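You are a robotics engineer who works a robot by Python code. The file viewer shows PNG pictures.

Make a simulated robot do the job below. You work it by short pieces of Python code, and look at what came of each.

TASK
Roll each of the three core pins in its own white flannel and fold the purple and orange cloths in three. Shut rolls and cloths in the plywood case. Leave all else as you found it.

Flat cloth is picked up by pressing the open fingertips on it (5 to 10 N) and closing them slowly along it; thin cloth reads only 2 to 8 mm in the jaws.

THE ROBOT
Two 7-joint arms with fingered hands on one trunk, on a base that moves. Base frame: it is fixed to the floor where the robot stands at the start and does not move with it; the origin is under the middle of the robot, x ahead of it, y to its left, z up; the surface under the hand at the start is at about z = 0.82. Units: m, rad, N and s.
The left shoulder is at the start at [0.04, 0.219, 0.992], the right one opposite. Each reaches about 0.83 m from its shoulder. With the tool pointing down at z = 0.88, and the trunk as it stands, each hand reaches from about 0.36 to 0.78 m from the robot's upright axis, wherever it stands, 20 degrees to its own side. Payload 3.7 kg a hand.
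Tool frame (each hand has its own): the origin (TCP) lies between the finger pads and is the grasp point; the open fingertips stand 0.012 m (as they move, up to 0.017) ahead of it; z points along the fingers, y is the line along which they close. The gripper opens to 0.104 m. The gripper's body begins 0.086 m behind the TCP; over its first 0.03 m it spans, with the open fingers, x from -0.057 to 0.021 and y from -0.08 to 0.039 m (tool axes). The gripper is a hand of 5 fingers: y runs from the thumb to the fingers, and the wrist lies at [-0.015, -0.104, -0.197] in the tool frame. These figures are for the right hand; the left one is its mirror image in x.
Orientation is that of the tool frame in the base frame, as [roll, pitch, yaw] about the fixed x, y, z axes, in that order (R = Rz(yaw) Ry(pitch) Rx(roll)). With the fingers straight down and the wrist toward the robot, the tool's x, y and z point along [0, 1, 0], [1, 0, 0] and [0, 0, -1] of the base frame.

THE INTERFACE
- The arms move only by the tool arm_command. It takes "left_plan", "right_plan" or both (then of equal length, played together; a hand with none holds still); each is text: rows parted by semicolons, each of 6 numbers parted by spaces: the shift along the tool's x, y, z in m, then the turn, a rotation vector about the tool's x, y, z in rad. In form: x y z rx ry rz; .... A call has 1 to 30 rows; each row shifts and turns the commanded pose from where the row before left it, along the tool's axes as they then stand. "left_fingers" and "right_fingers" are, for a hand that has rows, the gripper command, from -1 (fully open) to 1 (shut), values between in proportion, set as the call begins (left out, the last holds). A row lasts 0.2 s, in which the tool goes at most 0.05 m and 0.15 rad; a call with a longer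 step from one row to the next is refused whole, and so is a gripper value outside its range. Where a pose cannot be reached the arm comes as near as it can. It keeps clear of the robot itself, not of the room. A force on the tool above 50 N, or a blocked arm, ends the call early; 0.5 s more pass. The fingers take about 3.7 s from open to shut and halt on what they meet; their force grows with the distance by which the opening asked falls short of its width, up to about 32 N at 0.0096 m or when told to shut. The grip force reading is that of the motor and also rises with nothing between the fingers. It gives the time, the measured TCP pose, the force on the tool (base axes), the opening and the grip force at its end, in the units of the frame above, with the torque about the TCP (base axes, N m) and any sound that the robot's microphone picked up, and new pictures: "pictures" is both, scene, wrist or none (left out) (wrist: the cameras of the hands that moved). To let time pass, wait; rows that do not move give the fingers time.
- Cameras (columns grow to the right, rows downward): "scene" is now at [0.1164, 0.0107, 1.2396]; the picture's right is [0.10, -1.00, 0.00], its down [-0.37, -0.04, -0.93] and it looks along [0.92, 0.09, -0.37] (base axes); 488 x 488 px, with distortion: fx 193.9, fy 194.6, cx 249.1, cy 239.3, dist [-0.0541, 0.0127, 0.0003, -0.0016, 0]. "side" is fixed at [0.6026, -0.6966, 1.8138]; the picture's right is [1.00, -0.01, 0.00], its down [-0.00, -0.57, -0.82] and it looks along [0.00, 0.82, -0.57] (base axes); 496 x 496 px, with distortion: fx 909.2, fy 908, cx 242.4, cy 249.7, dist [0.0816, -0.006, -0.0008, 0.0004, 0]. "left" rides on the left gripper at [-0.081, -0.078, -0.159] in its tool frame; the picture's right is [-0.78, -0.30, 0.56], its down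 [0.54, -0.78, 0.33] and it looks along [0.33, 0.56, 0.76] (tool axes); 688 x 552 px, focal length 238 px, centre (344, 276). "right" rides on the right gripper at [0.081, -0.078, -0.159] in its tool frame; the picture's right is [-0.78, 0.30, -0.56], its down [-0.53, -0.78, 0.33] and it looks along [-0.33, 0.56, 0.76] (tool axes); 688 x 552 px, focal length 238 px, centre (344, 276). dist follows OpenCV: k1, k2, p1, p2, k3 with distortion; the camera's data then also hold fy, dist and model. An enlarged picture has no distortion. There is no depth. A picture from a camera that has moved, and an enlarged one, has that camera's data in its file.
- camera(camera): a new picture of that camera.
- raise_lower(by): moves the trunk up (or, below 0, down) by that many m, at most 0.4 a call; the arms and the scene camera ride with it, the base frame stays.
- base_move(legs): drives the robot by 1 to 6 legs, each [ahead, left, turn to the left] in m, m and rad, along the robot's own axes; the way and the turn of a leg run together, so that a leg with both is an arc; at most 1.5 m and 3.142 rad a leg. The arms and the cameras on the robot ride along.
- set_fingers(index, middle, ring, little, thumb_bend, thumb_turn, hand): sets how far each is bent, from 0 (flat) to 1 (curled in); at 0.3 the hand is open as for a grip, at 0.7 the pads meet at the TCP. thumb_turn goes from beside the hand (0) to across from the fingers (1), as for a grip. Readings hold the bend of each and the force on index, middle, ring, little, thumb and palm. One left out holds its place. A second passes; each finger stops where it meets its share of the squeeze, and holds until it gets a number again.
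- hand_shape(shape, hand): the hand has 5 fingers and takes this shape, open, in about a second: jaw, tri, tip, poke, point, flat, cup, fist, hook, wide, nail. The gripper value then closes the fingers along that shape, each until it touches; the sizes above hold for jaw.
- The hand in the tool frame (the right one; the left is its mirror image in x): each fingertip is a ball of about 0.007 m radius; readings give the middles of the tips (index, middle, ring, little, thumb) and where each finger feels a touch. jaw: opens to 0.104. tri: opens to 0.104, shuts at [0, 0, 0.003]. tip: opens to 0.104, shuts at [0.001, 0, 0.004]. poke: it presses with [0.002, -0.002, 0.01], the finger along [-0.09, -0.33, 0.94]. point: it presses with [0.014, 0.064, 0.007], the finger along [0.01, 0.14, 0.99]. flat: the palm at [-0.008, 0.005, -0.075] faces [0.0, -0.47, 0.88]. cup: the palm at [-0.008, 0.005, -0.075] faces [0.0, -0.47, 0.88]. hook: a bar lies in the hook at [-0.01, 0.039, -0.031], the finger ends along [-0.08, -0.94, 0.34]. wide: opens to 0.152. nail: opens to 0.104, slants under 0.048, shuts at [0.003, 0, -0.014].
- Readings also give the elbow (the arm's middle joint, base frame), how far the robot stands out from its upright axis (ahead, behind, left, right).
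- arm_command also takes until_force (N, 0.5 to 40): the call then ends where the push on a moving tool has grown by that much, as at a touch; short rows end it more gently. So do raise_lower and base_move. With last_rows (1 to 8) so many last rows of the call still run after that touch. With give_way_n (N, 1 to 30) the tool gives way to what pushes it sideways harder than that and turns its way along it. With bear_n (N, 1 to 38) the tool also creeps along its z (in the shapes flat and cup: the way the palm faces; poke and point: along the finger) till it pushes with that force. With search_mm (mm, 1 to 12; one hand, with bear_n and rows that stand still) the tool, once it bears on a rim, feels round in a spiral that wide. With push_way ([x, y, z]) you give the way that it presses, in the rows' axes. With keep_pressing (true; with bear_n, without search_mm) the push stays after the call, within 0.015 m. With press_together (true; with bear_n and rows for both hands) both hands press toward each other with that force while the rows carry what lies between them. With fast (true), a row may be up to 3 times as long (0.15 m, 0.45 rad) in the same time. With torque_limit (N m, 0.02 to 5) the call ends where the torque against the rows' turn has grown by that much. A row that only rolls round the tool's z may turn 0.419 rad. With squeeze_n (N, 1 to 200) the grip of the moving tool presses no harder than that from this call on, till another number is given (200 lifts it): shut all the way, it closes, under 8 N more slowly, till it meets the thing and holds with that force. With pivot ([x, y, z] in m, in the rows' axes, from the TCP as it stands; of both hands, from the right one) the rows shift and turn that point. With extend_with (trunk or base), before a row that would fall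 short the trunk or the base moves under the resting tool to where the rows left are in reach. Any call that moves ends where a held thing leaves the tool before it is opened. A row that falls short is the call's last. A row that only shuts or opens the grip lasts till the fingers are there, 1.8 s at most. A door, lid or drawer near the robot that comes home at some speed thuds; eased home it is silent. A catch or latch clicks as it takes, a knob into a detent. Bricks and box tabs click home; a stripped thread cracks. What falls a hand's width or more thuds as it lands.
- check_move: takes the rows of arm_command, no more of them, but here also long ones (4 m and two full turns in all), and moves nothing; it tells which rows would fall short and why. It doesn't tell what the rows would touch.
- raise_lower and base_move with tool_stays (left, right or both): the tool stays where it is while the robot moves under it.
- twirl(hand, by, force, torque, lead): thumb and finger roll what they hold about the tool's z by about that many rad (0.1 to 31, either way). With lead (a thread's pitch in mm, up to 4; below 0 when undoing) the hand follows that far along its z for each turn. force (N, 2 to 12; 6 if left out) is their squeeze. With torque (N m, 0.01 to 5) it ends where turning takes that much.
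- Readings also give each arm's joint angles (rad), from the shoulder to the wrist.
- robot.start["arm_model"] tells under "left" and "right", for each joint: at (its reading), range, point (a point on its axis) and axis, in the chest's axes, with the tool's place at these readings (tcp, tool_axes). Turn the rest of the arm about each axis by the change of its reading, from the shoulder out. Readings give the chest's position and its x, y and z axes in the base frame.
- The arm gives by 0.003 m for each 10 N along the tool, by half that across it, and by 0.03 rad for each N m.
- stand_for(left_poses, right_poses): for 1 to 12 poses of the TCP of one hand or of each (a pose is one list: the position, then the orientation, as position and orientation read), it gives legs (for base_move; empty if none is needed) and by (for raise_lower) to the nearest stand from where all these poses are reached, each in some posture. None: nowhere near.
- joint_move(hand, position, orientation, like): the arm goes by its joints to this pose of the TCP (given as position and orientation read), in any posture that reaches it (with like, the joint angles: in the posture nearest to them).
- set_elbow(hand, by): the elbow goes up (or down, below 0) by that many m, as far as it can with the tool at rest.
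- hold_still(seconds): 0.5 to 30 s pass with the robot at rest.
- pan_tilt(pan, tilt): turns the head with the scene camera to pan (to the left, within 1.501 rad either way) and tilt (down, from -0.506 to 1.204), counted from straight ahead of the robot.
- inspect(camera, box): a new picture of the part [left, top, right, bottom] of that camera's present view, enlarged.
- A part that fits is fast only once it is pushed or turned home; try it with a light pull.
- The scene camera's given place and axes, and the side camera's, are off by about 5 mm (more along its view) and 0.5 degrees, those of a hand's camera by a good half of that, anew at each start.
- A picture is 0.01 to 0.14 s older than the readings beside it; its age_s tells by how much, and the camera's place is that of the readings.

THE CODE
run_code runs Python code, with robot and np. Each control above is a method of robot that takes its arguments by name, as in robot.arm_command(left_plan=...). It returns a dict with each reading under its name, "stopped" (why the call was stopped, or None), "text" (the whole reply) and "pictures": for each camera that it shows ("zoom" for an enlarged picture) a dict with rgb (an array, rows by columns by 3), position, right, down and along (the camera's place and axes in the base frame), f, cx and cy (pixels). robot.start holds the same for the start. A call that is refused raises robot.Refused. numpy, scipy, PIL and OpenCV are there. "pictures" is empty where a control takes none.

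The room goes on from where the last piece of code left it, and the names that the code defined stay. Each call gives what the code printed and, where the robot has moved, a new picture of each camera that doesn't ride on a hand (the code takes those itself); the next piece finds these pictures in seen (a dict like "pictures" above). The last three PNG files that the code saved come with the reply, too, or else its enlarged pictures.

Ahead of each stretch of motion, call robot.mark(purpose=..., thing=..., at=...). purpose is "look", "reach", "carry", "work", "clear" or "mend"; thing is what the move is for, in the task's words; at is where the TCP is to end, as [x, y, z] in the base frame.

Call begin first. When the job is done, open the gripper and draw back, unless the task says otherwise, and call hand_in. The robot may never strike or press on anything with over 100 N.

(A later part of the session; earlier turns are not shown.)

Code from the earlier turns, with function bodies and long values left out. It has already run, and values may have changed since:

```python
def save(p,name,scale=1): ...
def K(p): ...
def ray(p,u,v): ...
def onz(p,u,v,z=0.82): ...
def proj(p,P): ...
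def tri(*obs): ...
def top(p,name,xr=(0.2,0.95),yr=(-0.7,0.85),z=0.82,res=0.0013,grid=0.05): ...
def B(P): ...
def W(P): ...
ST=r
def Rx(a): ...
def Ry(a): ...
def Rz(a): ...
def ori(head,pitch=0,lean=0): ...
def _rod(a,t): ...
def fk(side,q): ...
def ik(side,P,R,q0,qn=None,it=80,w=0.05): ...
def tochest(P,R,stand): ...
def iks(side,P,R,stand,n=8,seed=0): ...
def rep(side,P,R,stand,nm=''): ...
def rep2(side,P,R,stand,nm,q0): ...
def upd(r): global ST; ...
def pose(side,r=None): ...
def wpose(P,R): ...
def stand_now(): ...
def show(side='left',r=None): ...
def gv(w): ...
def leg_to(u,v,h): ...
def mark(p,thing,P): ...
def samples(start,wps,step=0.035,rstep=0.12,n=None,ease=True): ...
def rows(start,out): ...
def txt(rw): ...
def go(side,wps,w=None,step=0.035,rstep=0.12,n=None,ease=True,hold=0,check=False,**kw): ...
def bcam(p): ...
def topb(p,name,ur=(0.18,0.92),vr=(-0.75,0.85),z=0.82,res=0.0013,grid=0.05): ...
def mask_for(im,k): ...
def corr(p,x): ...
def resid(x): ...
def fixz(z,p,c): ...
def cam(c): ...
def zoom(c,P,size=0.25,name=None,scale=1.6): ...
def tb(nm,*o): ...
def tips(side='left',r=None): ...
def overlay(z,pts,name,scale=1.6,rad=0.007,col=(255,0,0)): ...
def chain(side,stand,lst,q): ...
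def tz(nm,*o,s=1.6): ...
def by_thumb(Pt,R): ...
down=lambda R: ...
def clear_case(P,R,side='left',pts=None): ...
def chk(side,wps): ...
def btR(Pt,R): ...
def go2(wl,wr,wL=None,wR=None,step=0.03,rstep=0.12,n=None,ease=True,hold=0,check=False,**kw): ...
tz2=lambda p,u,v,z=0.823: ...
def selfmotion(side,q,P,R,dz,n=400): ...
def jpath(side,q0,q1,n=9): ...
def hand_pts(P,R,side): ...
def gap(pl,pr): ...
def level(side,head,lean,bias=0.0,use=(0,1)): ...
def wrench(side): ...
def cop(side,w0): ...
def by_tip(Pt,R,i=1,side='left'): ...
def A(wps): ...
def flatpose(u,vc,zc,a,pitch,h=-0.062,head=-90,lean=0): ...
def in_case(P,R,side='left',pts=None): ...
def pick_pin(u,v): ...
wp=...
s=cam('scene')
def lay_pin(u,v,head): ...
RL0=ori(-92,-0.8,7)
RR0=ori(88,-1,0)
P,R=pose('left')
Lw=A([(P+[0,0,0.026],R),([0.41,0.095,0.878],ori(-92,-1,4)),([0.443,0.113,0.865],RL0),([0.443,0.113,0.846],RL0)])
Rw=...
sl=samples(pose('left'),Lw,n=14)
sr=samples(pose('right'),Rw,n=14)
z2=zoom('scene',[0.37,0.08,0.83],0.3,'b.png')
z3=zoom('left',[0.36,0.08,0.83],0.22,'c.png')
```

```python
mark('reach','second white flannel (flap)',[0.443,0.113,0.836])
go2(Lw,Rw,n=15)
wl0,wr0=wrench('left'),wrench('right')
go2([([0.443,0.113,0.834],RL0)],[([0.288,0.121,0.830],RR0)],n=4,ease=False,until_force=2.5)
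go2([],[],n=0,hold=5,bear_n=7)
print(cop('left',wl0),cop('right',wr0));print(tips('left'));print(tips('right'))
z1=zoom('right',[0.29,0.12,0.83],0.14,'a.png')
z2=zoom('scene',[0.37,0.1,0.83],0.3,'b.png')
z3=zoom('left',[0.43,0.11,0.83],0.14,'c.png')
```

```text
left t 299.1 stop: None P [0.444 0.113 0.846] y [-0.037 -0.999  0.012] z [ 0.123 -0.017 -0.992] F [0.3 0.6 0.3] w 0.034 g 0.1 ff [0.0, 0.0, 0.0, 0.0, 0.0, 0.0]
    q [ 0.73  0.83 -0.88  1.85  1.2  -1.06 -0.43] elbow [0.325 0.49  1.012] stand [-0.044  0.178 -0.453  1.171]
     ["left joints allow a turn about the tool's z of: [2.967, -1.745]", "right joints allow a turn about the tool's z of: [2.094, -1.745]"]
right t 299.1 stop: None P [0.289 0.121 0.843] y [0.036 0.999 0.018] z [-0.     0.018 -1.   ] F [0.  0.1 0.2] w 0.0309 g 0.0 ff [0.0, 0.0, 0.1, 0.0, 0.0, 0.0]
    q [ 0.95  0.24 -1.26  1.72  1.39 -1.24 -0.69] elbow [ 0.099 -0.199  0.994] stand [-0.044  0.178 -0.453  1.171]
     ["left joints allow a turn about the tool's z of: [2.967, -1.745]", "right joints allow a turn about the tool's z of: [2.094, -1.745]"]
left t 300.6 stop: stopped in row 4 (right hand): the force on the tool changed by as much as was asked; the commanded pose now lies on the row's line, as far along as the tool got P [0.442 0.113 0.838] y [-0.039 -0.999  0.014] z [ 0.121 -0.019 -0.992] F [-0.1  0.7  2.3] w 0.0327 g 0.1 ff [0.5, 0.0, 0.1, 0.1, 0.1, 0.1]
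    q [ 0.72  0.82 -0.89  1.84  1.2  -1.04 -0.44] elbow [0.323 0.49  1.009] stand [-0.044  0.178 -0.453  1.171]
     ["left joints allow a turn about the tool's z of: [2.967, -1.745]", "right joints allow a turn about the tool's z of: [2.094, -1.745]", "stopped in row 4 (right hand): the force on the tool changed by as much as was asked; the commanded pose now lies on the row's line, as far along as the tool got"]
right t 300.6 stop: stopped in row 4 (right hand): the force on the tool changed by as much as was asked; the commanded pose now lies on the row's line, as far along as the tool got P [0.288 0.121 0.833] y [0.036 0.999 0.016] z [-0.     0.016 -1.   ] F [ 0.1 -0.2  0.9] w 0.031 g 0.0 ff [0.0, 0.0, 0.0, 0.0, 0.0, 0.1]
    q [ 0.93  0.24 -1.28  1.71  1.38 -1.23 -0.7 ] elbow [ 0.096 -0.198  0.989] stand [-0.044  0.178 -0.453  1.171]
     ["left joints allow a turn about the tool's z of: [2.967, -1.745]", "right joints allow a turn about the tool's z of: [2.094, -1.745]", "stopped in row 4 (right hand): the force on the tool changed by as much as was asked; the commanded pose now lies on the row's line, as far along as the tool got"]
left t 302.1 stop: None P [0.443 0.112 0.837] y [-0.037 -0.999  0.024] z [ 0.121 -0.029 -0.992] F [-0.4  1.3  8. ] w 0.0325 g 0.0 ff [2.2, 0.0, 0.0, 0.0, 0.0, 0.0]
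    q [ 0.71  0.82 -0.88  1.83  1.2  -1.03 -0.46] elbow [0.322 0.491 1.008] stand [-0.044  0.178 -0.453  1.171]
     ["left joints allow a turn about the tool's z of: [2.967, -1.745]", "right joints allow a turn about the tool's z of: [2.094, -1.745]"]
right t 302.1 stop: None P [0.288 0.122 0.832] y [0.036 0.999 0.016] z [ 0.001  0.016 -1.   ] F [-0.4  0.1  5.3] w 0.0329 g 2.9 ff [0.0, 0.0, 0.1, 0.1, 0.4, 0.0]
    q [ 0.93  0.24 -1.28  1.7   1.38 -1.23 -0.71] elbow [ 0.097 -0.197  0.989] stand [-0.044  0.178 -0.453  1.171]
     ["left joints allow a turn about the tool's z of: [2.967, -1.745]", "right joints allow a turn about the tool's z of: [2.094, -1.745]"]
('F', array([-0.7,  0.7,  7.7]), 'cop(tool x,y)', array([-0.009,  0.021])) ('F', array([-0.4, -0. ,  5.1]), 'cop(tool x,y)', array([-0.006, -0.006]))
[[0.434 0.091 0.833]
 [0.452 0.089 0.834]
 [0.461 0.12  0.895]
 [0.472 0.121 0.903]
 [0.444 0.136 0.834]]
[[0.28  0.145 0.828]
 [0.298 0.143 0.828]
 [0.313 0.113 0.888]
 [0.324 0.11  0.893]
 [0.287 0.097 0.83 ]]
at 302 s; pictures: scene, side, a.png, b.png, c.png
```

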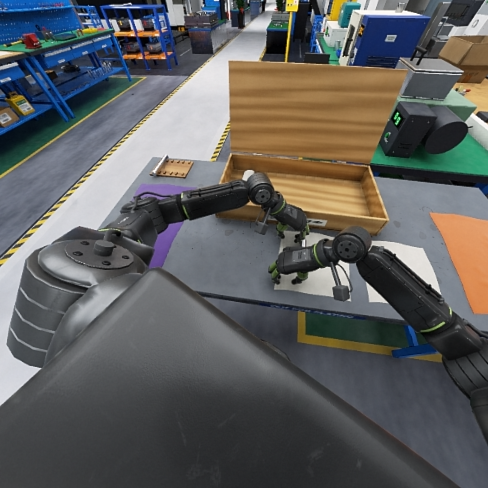

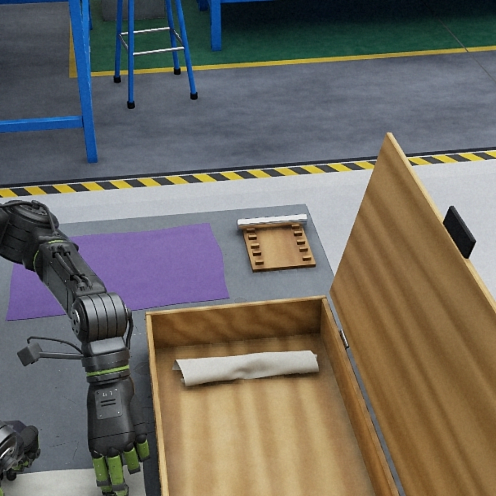

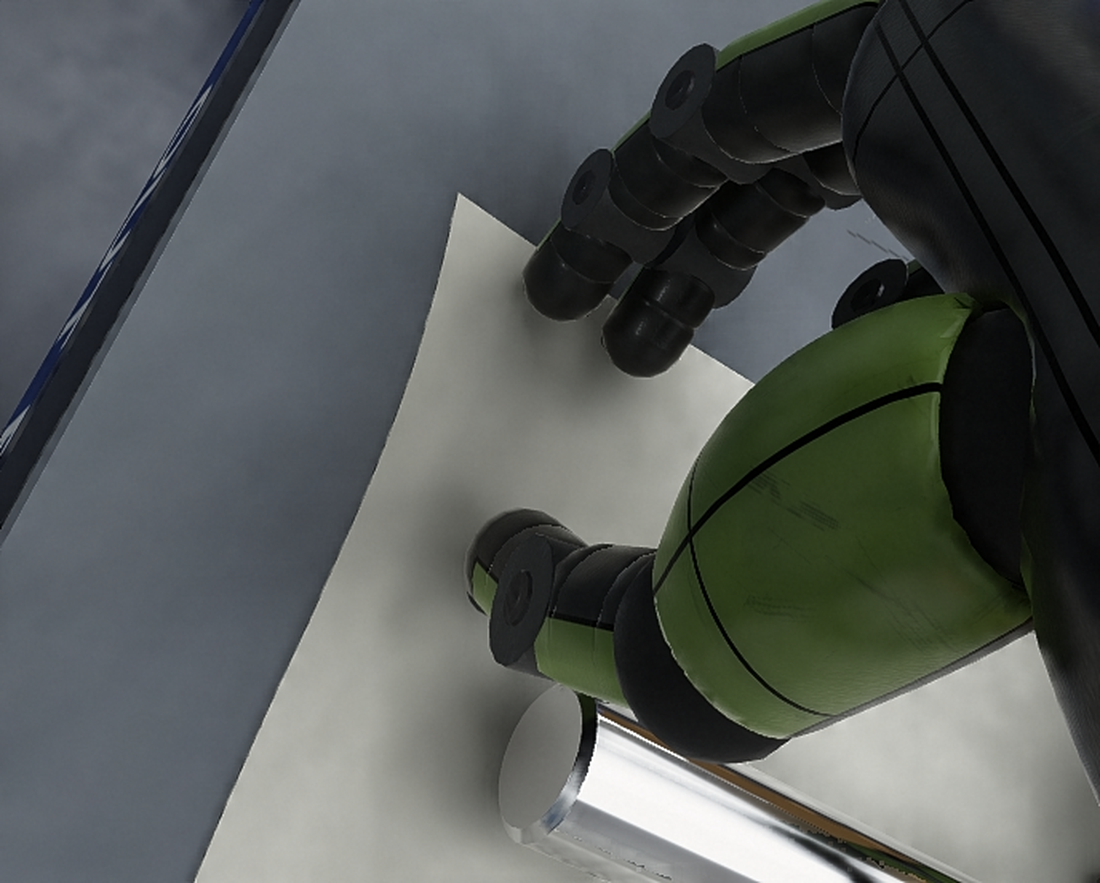

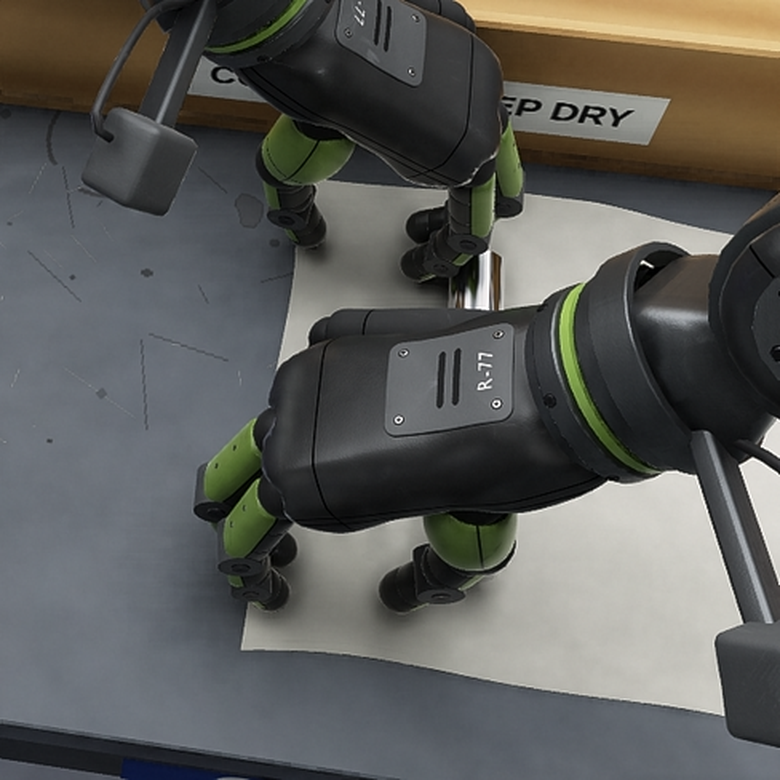

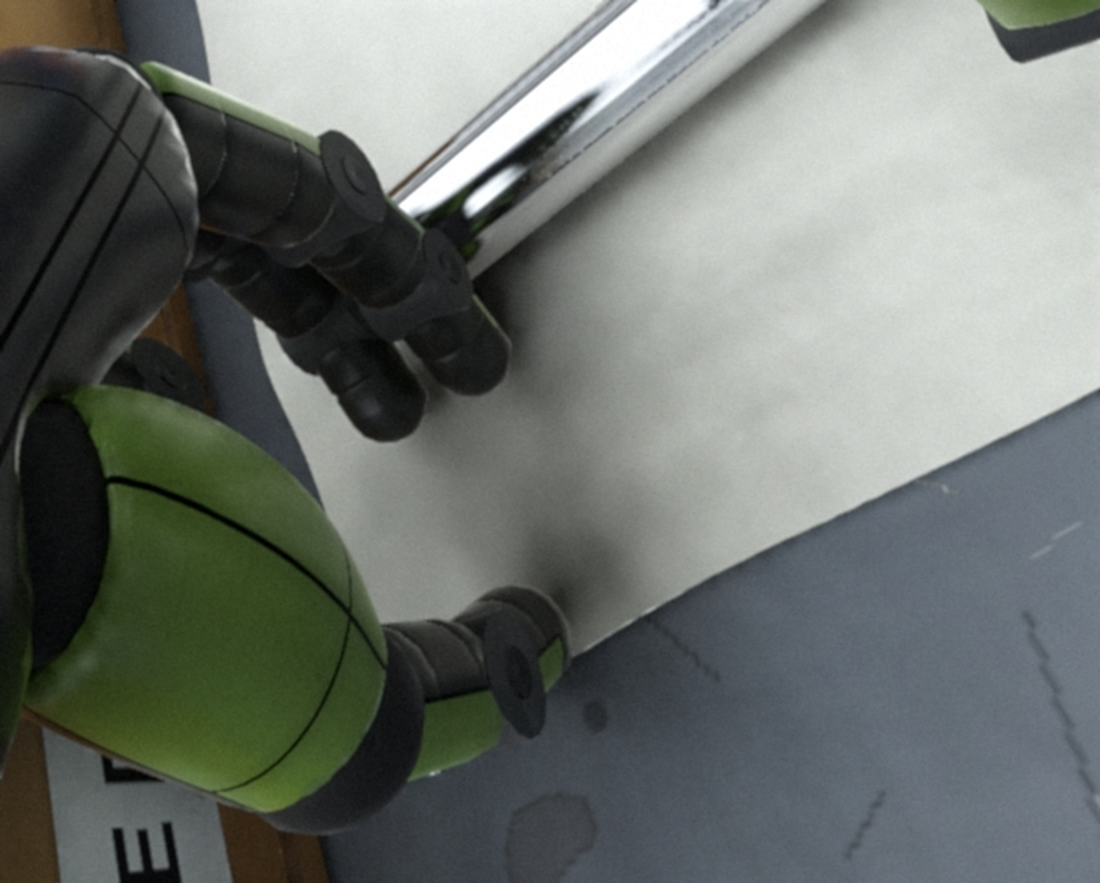

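```python
P,R=pose('left');Pr,Rr=pose('right')
RL1=R@Rx(np.radians(-1.6))
go2([(P+[0,0,-0.0006],RL1)],[(Pr,Rr)],n=2,ease=False,hold=2,bear_n=7)
print(cop('left',wl0),cop('right',wr0));print(tips('left'))
```

```text
left t 303.4 stop: None P [0.443 0.111 0.837] y [-0.039 -0.998  0.045] z [ 0.122 -0.05  -0.991] F [-0.1 -1.6  6.5] w 0.0307 g 0.0 ff [0.1, 0.0, 0.0, 0.1, 5.9, 0.0]
    q [ 0.7   0.83 -0.87  1.84  1.22 -1.   -0.47] elbow [0.321 0.494 1.007] stand [-0.044  0.178 -0.453  1.171]
     ["left joints allow a turn about the tool's z of: [2.967, -1.745]", "right joints allow a turn about the tool's z of: [2.094, -2.618]"]
right t 303.4 stop: None P [0.288 0.122 0.831] y [0.038 0.999 0.023] z [ 0.001  0.023 -1.   ] F [0.8 1.4 7.4] w 0.0219 g 0.8 ff [0.0, 0.0, 0.1, 0.1, 1.0, 0.0]
    q [ 0.92  0.24 -1.27  1.7   1.38 -1.22 -0.71] elbow [ 0.096 -0.197  0.988] stand [-0.044  0.178 -0.453  1.171]
     ["left joints allow a turn about the tool's z of: [2.967, -1.745]", "right joints allow a turn about the tool's z of: [2.094, -2.618]"]
('F', array([-0.4, -2.2,  6.2]), 'cop(tool x,y)', array([ 0.003, -0.02 ])) ('F', array([0.8, 1.3, 7.2]), 'cop(tool x,y)', array([ 0.004, -0.001]))
[[0.433 0.088 0.833]
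 [0.452 0.088 0.834]
 [0.46  0.12  0.895]
 [0.472 0.121 0.902]
 [0.444 0.132 0.833]]
at 304 s; pictures: scene, side
```

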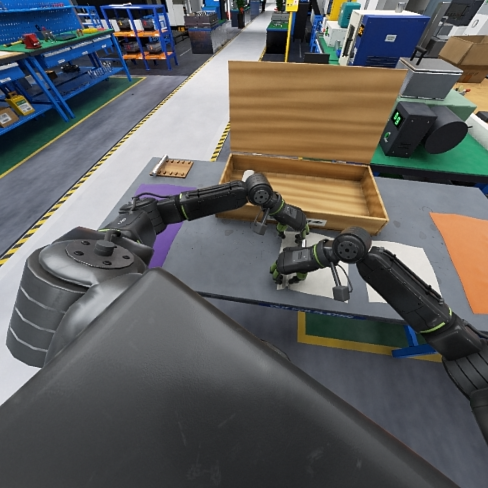

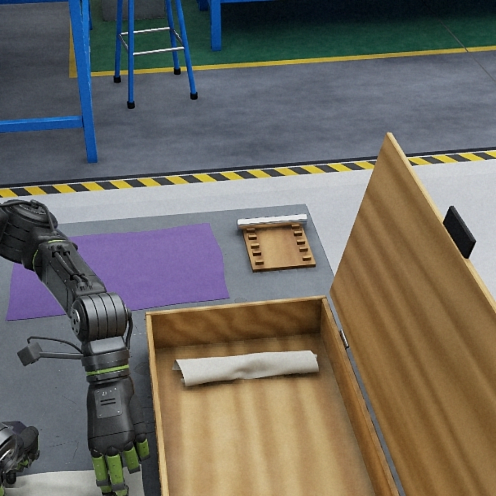

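```python
print(np.array(ST['right_fingertips']).round(4));print(tips('right'));print(np.array(ST['left_fingertips']).round(4))
print([l for l in ST['text'].split('\n') if 'touch' in l or 'bend' in l])
z1=zoom('right',[0.29,0.12,0.83],0.14,'a.png')
z2=zoom('scene',[0.37,0.1,0.83],0.3,'b.png')
z3=zoom('left',[0.43,0.11,0.83],0.14,'c.png')
```

```text
[[ 0.008  0.015  0.003]
 [-0.009  0.015  0.004]
 [-0.025 -0.007 -0.06 ]
 [-0.036 -0.008 -0.066]
 [ 0.002 -0.014  0.001]]
[[0.281 0.137 0.828]
 [0.298 0.136 0.828]
 [0.313 0.113 0.892]
 [0.324 0.111 0.897]
 [0.286 0.108 0.83 ]]
[[-0.009  0.023  0.004]
 [ 0.009  0.023  0.005]
 [ 0.025 -0.007 -0.056]
 [ 0.036 -0.008 -0.062]
 [ 0.    -0.02   0.003]]
['left_bend: [0.57, 0.58, 0.95, 0.96, 0.59, 1.0]', 'left_touch: [-, -, -, -, [-0.0027, -0.0219, 0.0118]]', 'right_bend: [0.64, 0.64, 0.98, 0.99, 0.61, 1.0]', 'right_touch: [-, -, -, -, [0.0033, -0.0173, 0.0113]]']
at 304 s; pictures: a.png, b.png, c.png
```

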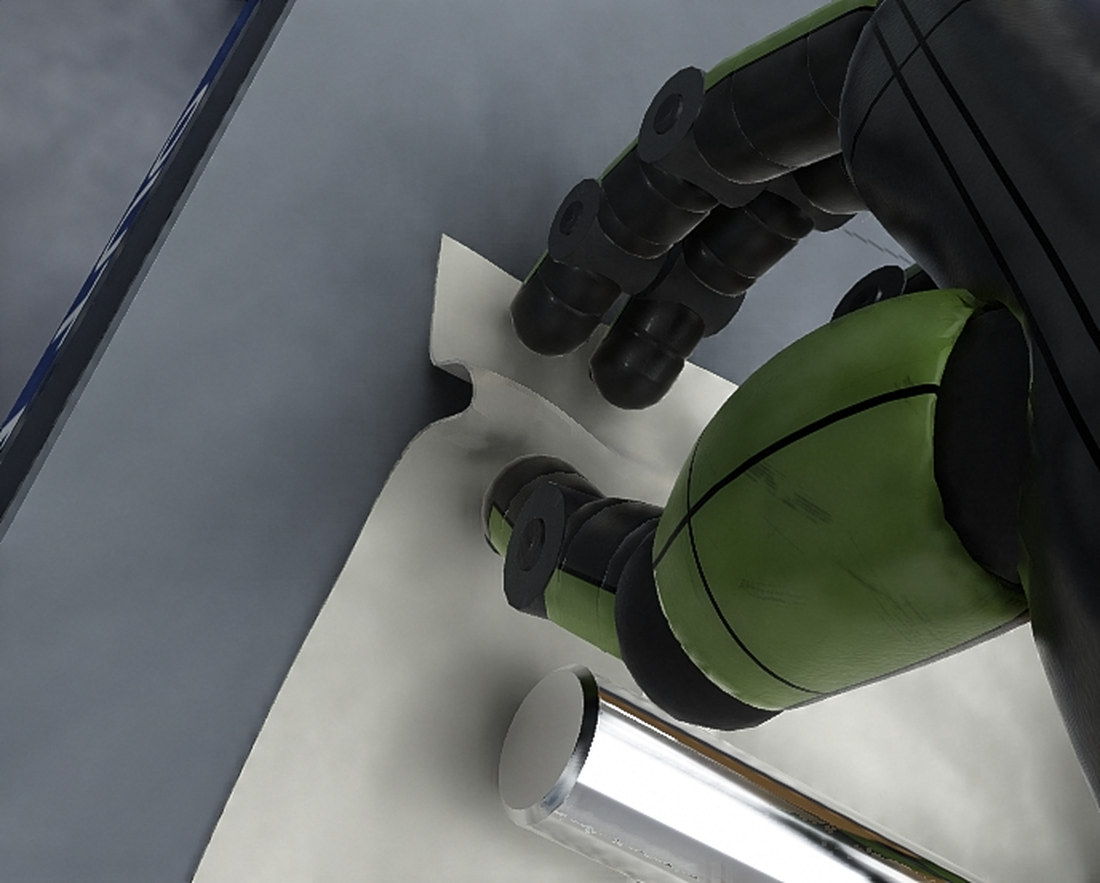

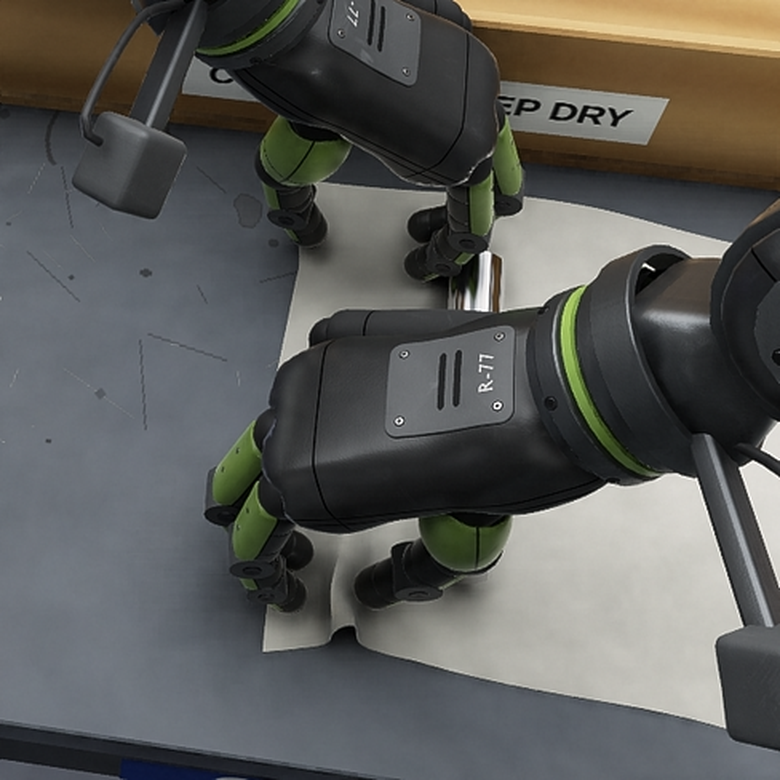

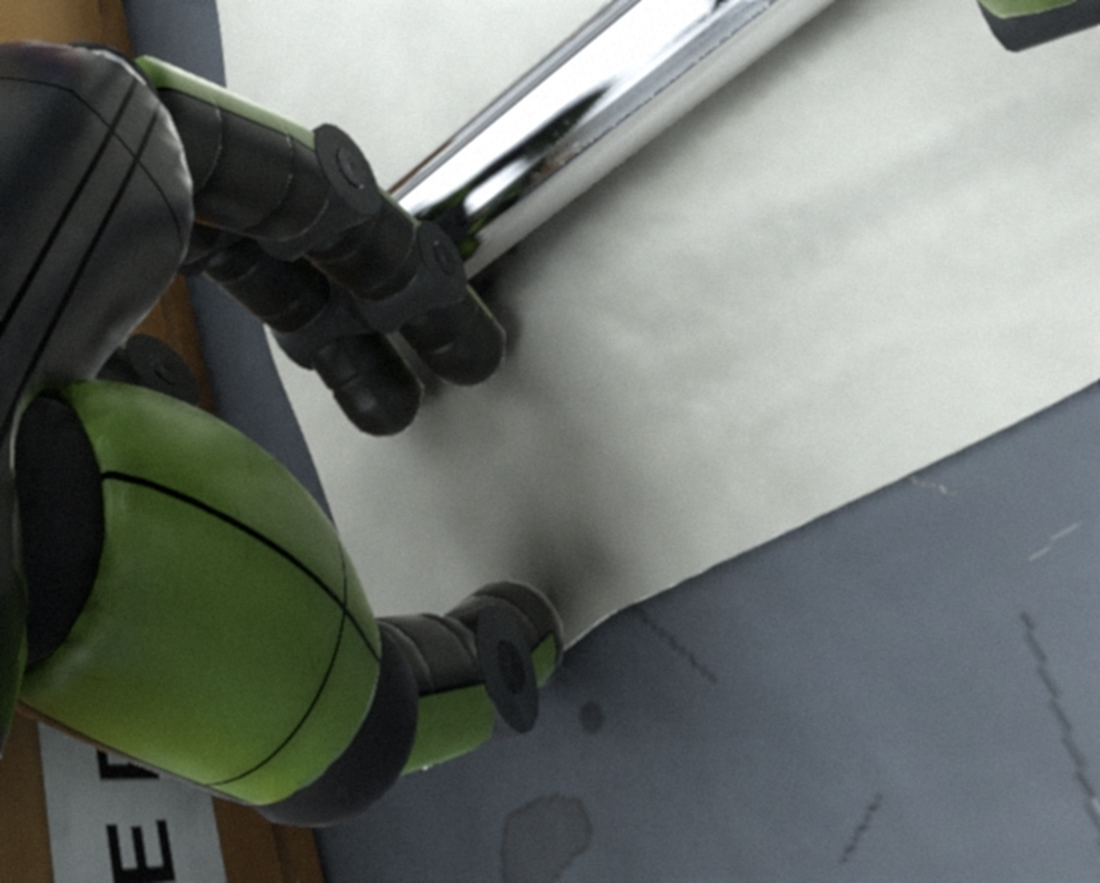

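```python
P,R=pose('left');Pr,Rr=pose('right')
RL1=R@Rx(np.radians(0.9))
mark('work','second white flannel (flap over the core pin)',[0.445,0.025,0.857])
go2([(P+[0,-0.010,0],RL1)],[(Pr+[0,-0.012,0],Rr)],n=4,ease=False,hold=3,wL=0,wR=0,bear_n=7,squeeze_n=10)
print(cop('left',wl0),cop('right',wr0));print(np.array(ST['left_fingertips']).round(4));print(np.array(ST['right_fingertips']).round(4))
z1=zoom('right',[0.29,0.11,0.83],0.14,'a.png')
z2=zoom('scene',[0.37,0.1,0.83],0.3,'b.png')
z3=zoom('left',[0.43,0.10,0.83],0.14,'c.png')
```

```text
left t 305.9 stop: None P [0.443 0.103 0.838] y [-0.041 -0.999  0.029] z [ 0.122 -0.034 -0.992] F [-0.9  3.2  8.5] w 0.0 g 9.0 ff [0.0, 0.1, 0.0, 0.0, 8.0, 0.0]
    q [ 0.72  0.8  -0.89  1.82  1.19 -1.03 -0.45] elbow [0.325 0.483 1.005] stand [-0.044  0.178 -0.453  1.171]
     ["left joints allow a turn about the tool's z of: [2.967, -1.745]", "right joints allow a turn about the tool's z of: [2.094, -2.618]"]
right t 305.9 stop: None P [0.289 0.111 0.831] y [0.038 0.999 0.025] z [ 0.003  0.024 -1.   ] F [1.3 2.  8. ] w 0.0102 g 9.9 ff [2.5, 0.1, 0.0, 0.1, 0.0, 0.0]
    q [ 0.92  0.27 -1.26  1.7   1.4  -1.22 -0.74] elbow [ 0.09  -0.204  0.989] stand [-0.044  0.178 -0.453  1.171]
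     ["left joints allow a turn about the tool's z of: [2.967, -1.745]", "right joints allow a turn about the tool's z of: [2.094, -2.618]"]
('F', array([-1.1,  2.6,  8.2]), 'cop(tool x,y)', array([ 0.001, -0.021])) ('F', array([1.3, 1.9, 7.8]), 'cop(tool x,y)', array([0.002, 0.009]))
[[-0.009  0.002  0.004]
 [ 0.009  0.002  0.006]
 [ 0.025 -0.007 -0.056]
 [ 0.036 -0.008 -0.062]
 [ 0.001 -0.01   0.005]]
[[ 0.008  0.009  0.003]
 [-0.009  0.007  0.002]
 [-0.025 -0.004 -0.065]
 [-0.037 -0.005 -0.071]
 [ 0.001 -0.004  0.   ]]
at 307 s; pictures: scene, side, a.png, b.png, c.png
```

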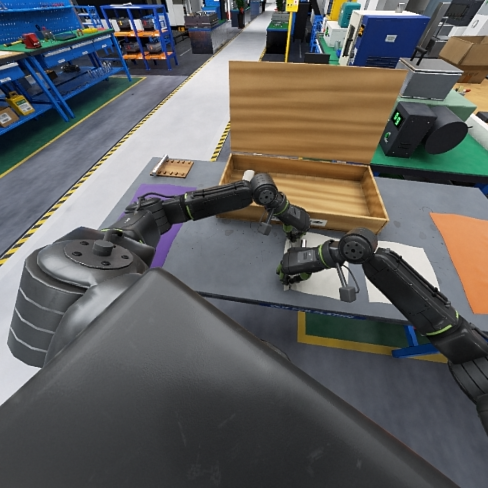

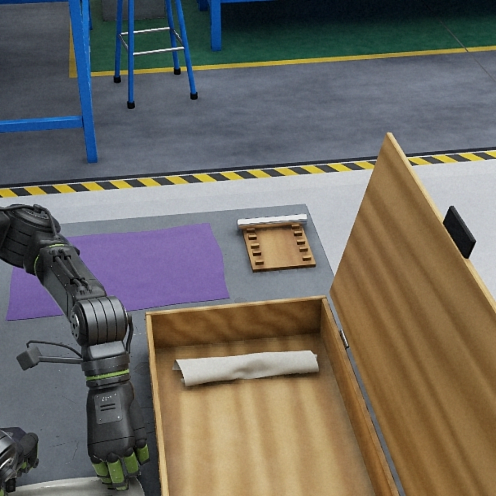

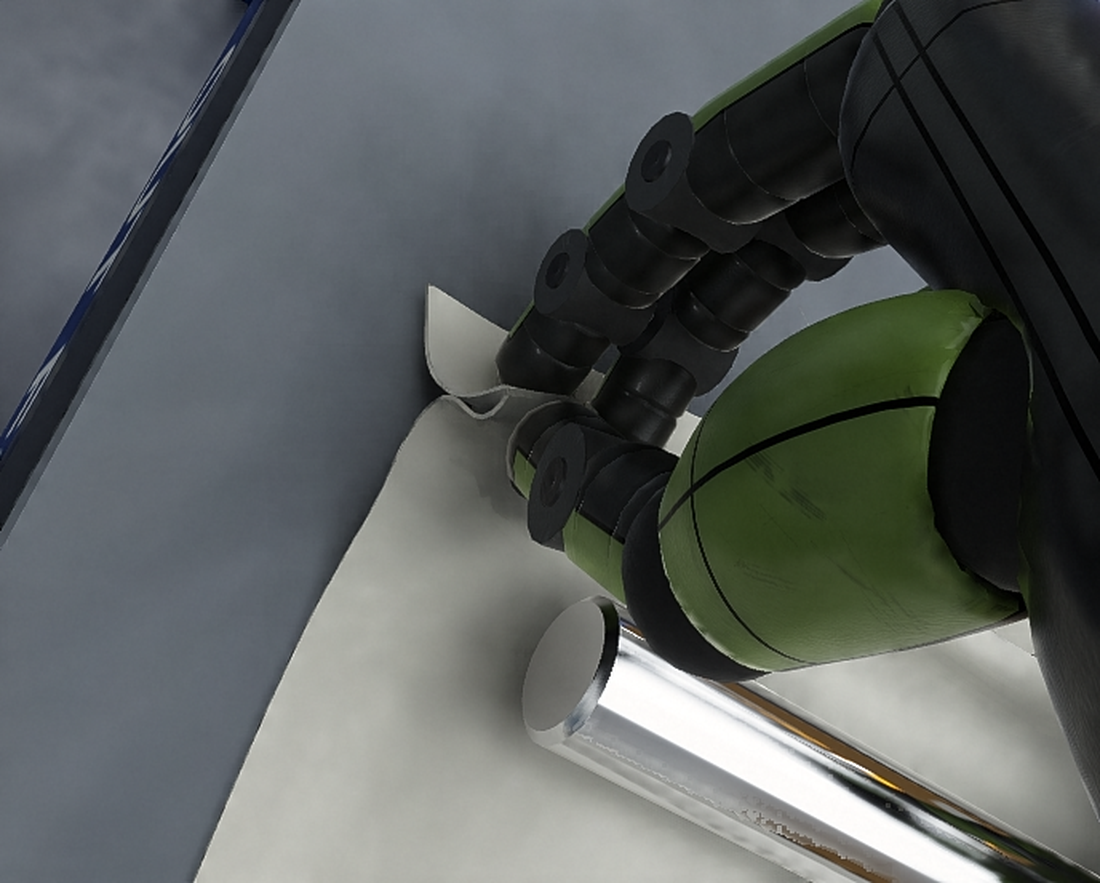

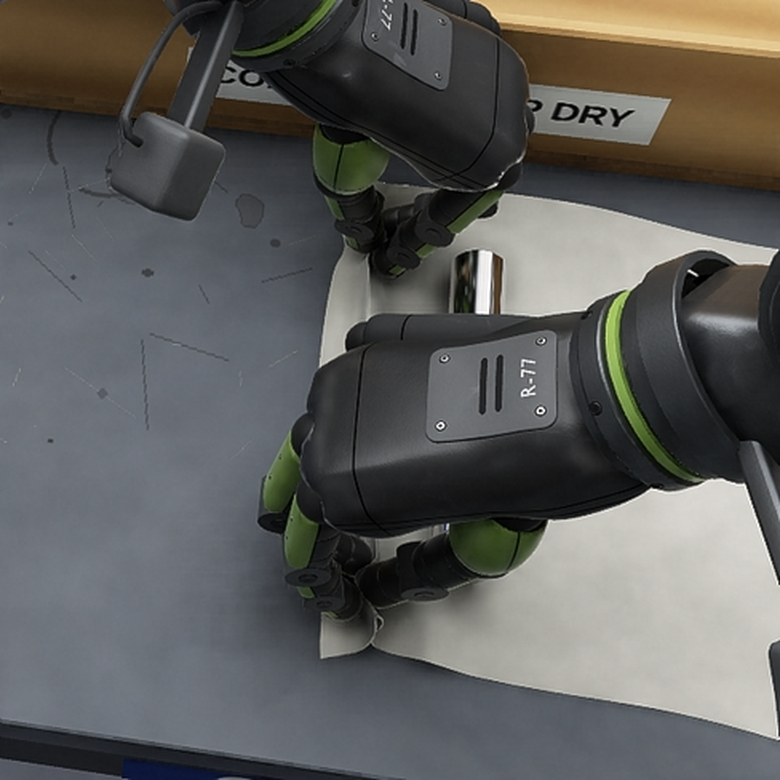

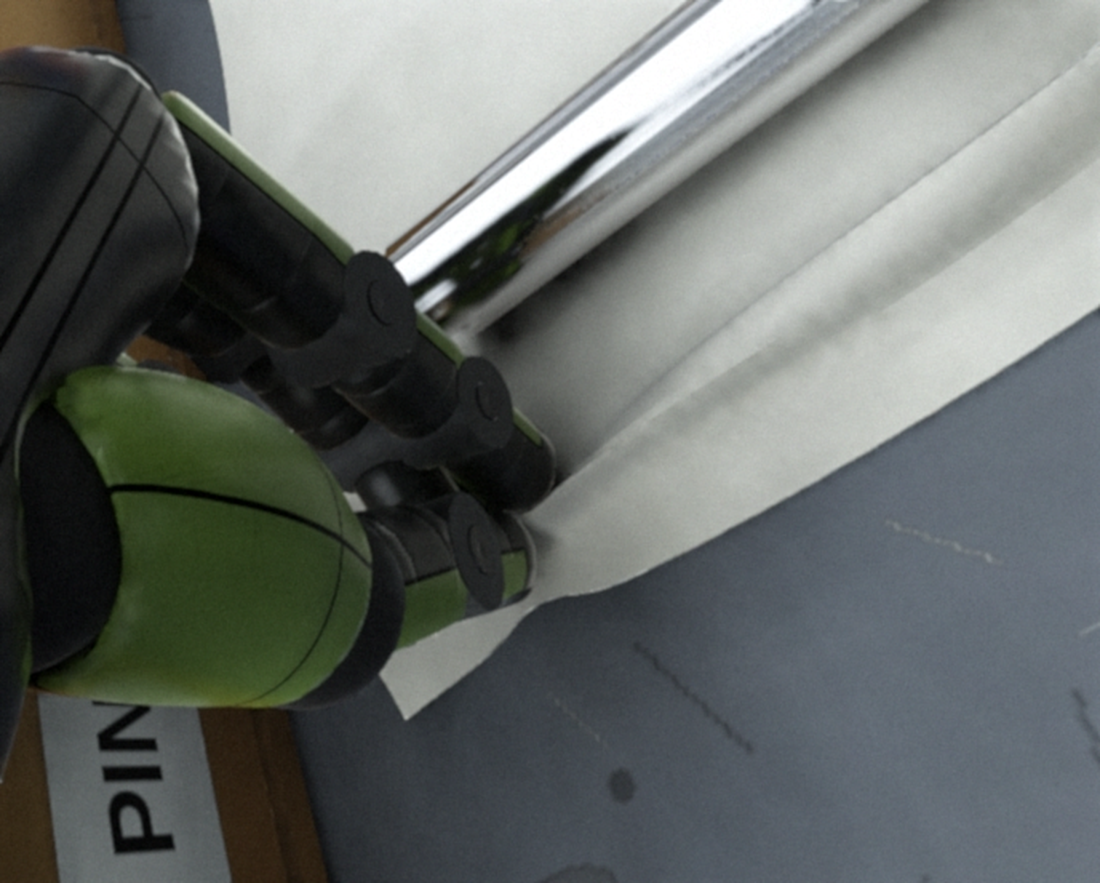

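```python
def flap1(vp,hd=-2):
    Lw=[([0.444,vp+0.032,0.853],ori(-90+hd,6,9)),([0.445,vp+0.021,0.866],ori(-90+hd,18,11))]
    Rw=[([0.288,vp+0.039,0.849],ori(90+hd,-6,-2)),([0.287,vp+0.025,0.862],ori(90+hd,-16,-4))]
    return go2(Lw,Rw,step=0.008,rstep=0.08)
flap1(0.070)
z1=zoom('right',[0.31,0.09,0.85],0.16,'a.png')
z2=zoom('scene',[0.37,0.08,0.84],0.3,'b.png')
z3=zoom('left',[0.41,0.09,0.85],0.16,'c.png')
```

```text
left t 308.5 stop: None P [0.445 0.09  0.863] y [ 0.03  -0.953 -0.302] z [ 0.187  0.302 -0.935] F [-1.   0.2 -0.2] w 0.0 g 4.3 ff [0.0, 0.0, 0.0, 0.1, 0.0, 0.1]
    q [ 0.95  0.61 -1.03  1.78  0.98 -1.44 -0.21] elbow [0.36  0.412 1.024] stand [-0.044  0.178 -0.453  1.171]
     ["left joints allow a turn about the tool's z of: [2.793, -1.396]", "right joints allow a turn about the tool's z of: [2.269, -1.571]"]
right t 308.5 stop: None P [0.287 0.093 0.858] y [0.01  0.963 0.269] z [ 0.072  0.267 -0.961] F [1.2 0.8 0.3] w 0.0056 g 9.8 ff [0.1, 0.1, 0.0, 0.0, 0.1, 0.0]
    q [ 0.82  0.4  -1.12  1.76  1.6  -1.14 -0.98] elbow [ 0.049 -0.23   0.975] stand [-0.044  0.178 -0.453  1.171]
     ["left joints allow a turn about the tool's z of: [2.793, -1.396]", "right joints allow a turn about the tool's z of: [2.269, -1.571]"]
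at 309 s; pictures: scene, side, a.png, b.png, c.png
```

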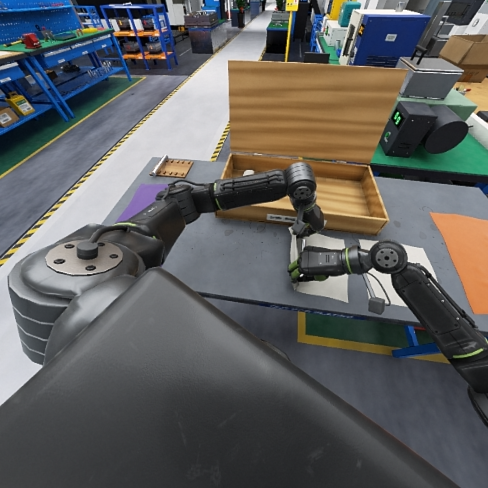

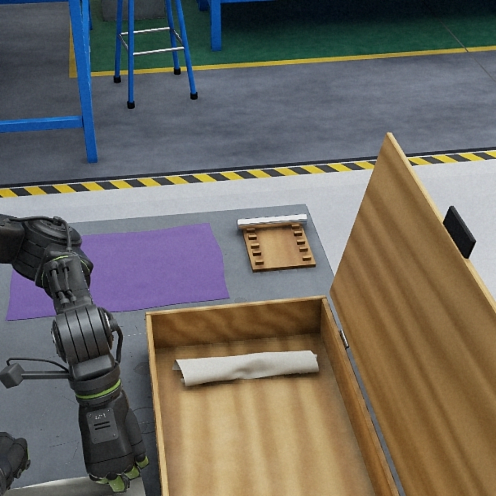

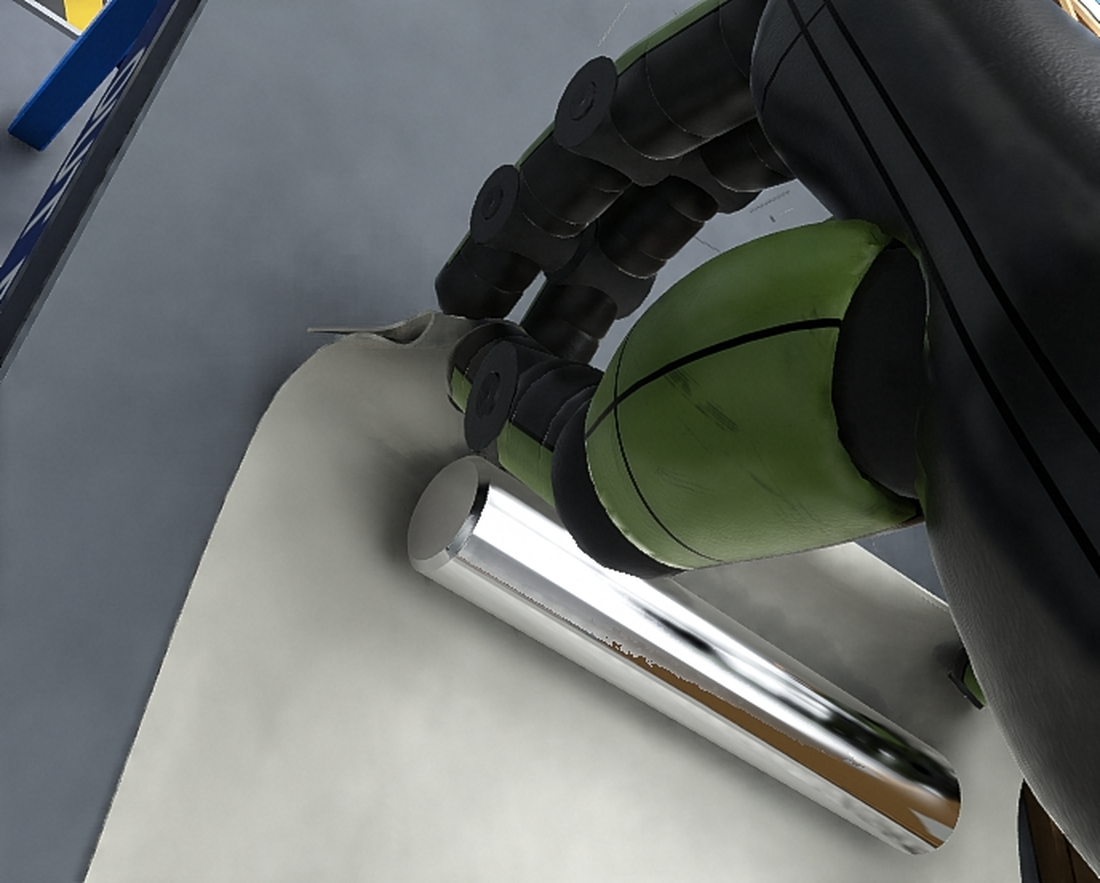

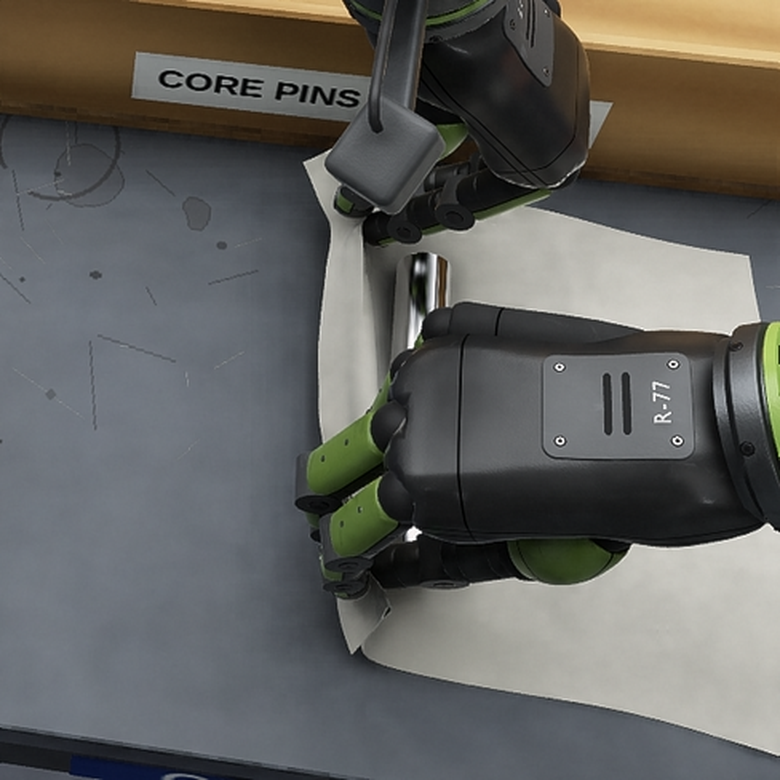

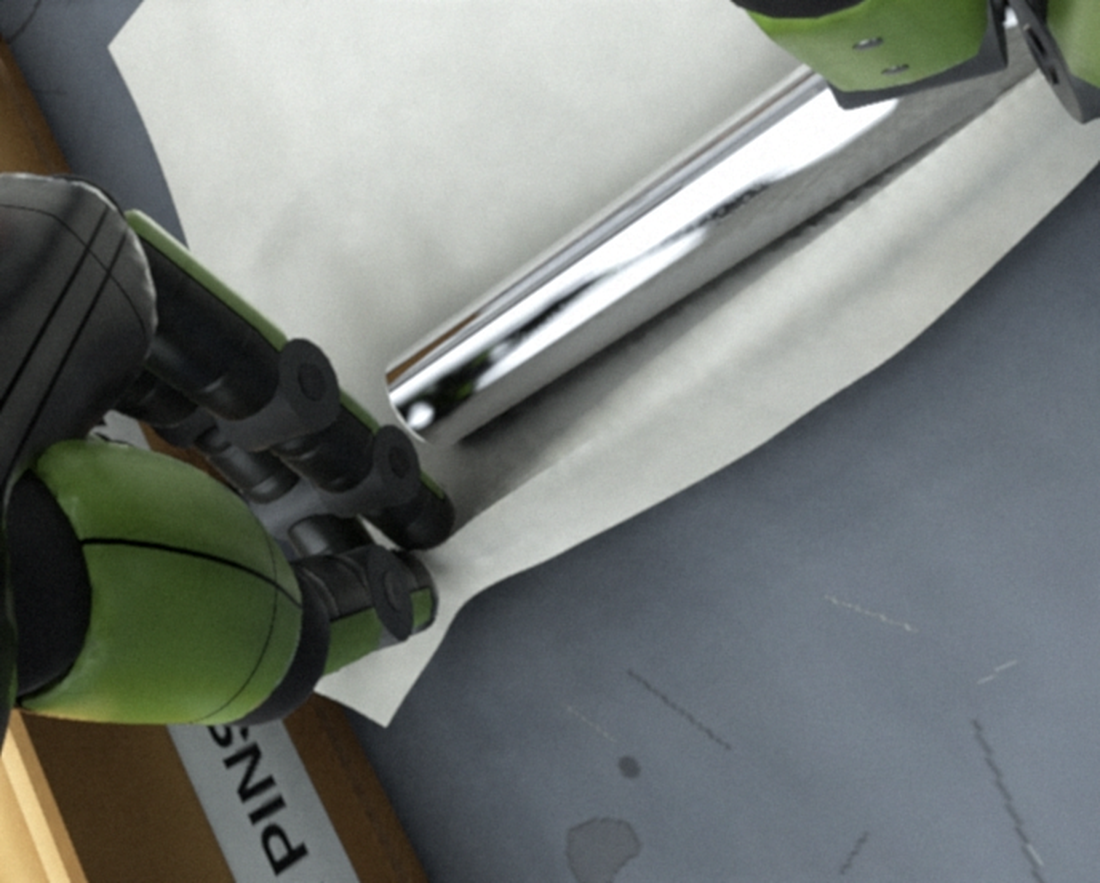

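```python
def flap2(vp,hd=-2,ext=0.0):
    Lw=[([0.445,vp+0.002,0.872],ori(-90+hd,32,12)),([0.445,vp-0.016,0.870],ori(-90+hd,43,13)),([0.445,vp-0.032-ext/2,0.863],ori(-90+hd,49,13)),([0.445,vp-0.044-ext,0.857],ori(-90+hd,50,13))]
    Rw=[([0.286,vp+0.002,0.867],ori(90+hd,-27,-6)),([0.284,vp-0.016,0.865],ori(90+hd,-36,-7)),([0.284,vp-0.030-ext/2,0.859],ori(90+hd,-41,-8)),([0.284,vp-0.041-ext,0.853],ori(90+hd,-42,-8))]
    for a,b in zip(A(Lw),A(Rw)):
        g=gap(a,b)[0];c=clear_case(*a);assert g>0.01 and c[0]>0.004 and c[1]>0.826,(g,c)
    t=go2(Lw,Rw,step=0.008,rstep=0.08,check=True).split('\n')[0];print(t);assert 'every row' in t
    return go2(Lw,Rw,step=0.008,rstep=0.08)
flap2(0.070)
z1=zoom('right',[0.32,0.04,0.84],0.16,'a.png')
z2=zoom('scene',[0.37,0.04,0.84],0.3,'b.png')
z3=zoom('left',[0.40,0.05,0.84],0.18,'c.png')
```

```text
every row is in reach
left t 311.4 stop: None P [0.444 0.025 0.856] y [ 0.147 -0.647 -0.748] z [ 0.173  0.761 -0.625] F [-0.9  0.5 -1.2] w 0.0 g 8.5 ff [0.1, 0.0, 0.0, 0.0, 0.0, 0.0]
    q [ 1.22  0.08 -1.36  1.12  0.92 -1.77 -0.15] elbow [0.356 0.233 1.067] stand [-0.044  0.178 -0.453  1.171]
     ["left joints allow a turn about the tool's z of: [0.698, -1.222]", "right joints allow a turn about the tool's z of: [1.047, -1.396]"]
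right t 311.4 stop: None P [0.284 0.029 0.853] y [-0.066  0.748  0.66 ] z [ 0.128  0.662 -0.738] F [1.4 1.2 0.4] w 0.0057 g 10.2 ff [0.1, 0.0, 0.1, 0.0, 0.0, 0.1]
    q [ 0.59  0.48 -0.84  1.5   2.09 -1.3  -1.63] elbow [-0.011 -0.23   0.939] stand [-0.044  0.178 -0.453  1.171]
     ["left joints allow a turn about the tool's z of: [0.698, -1.222]", "right joints allow a turn about the tool's z of: [1.047, -1.396]"]
at 315 s; pictures: scene, side, a.png, b.png, c.png
```

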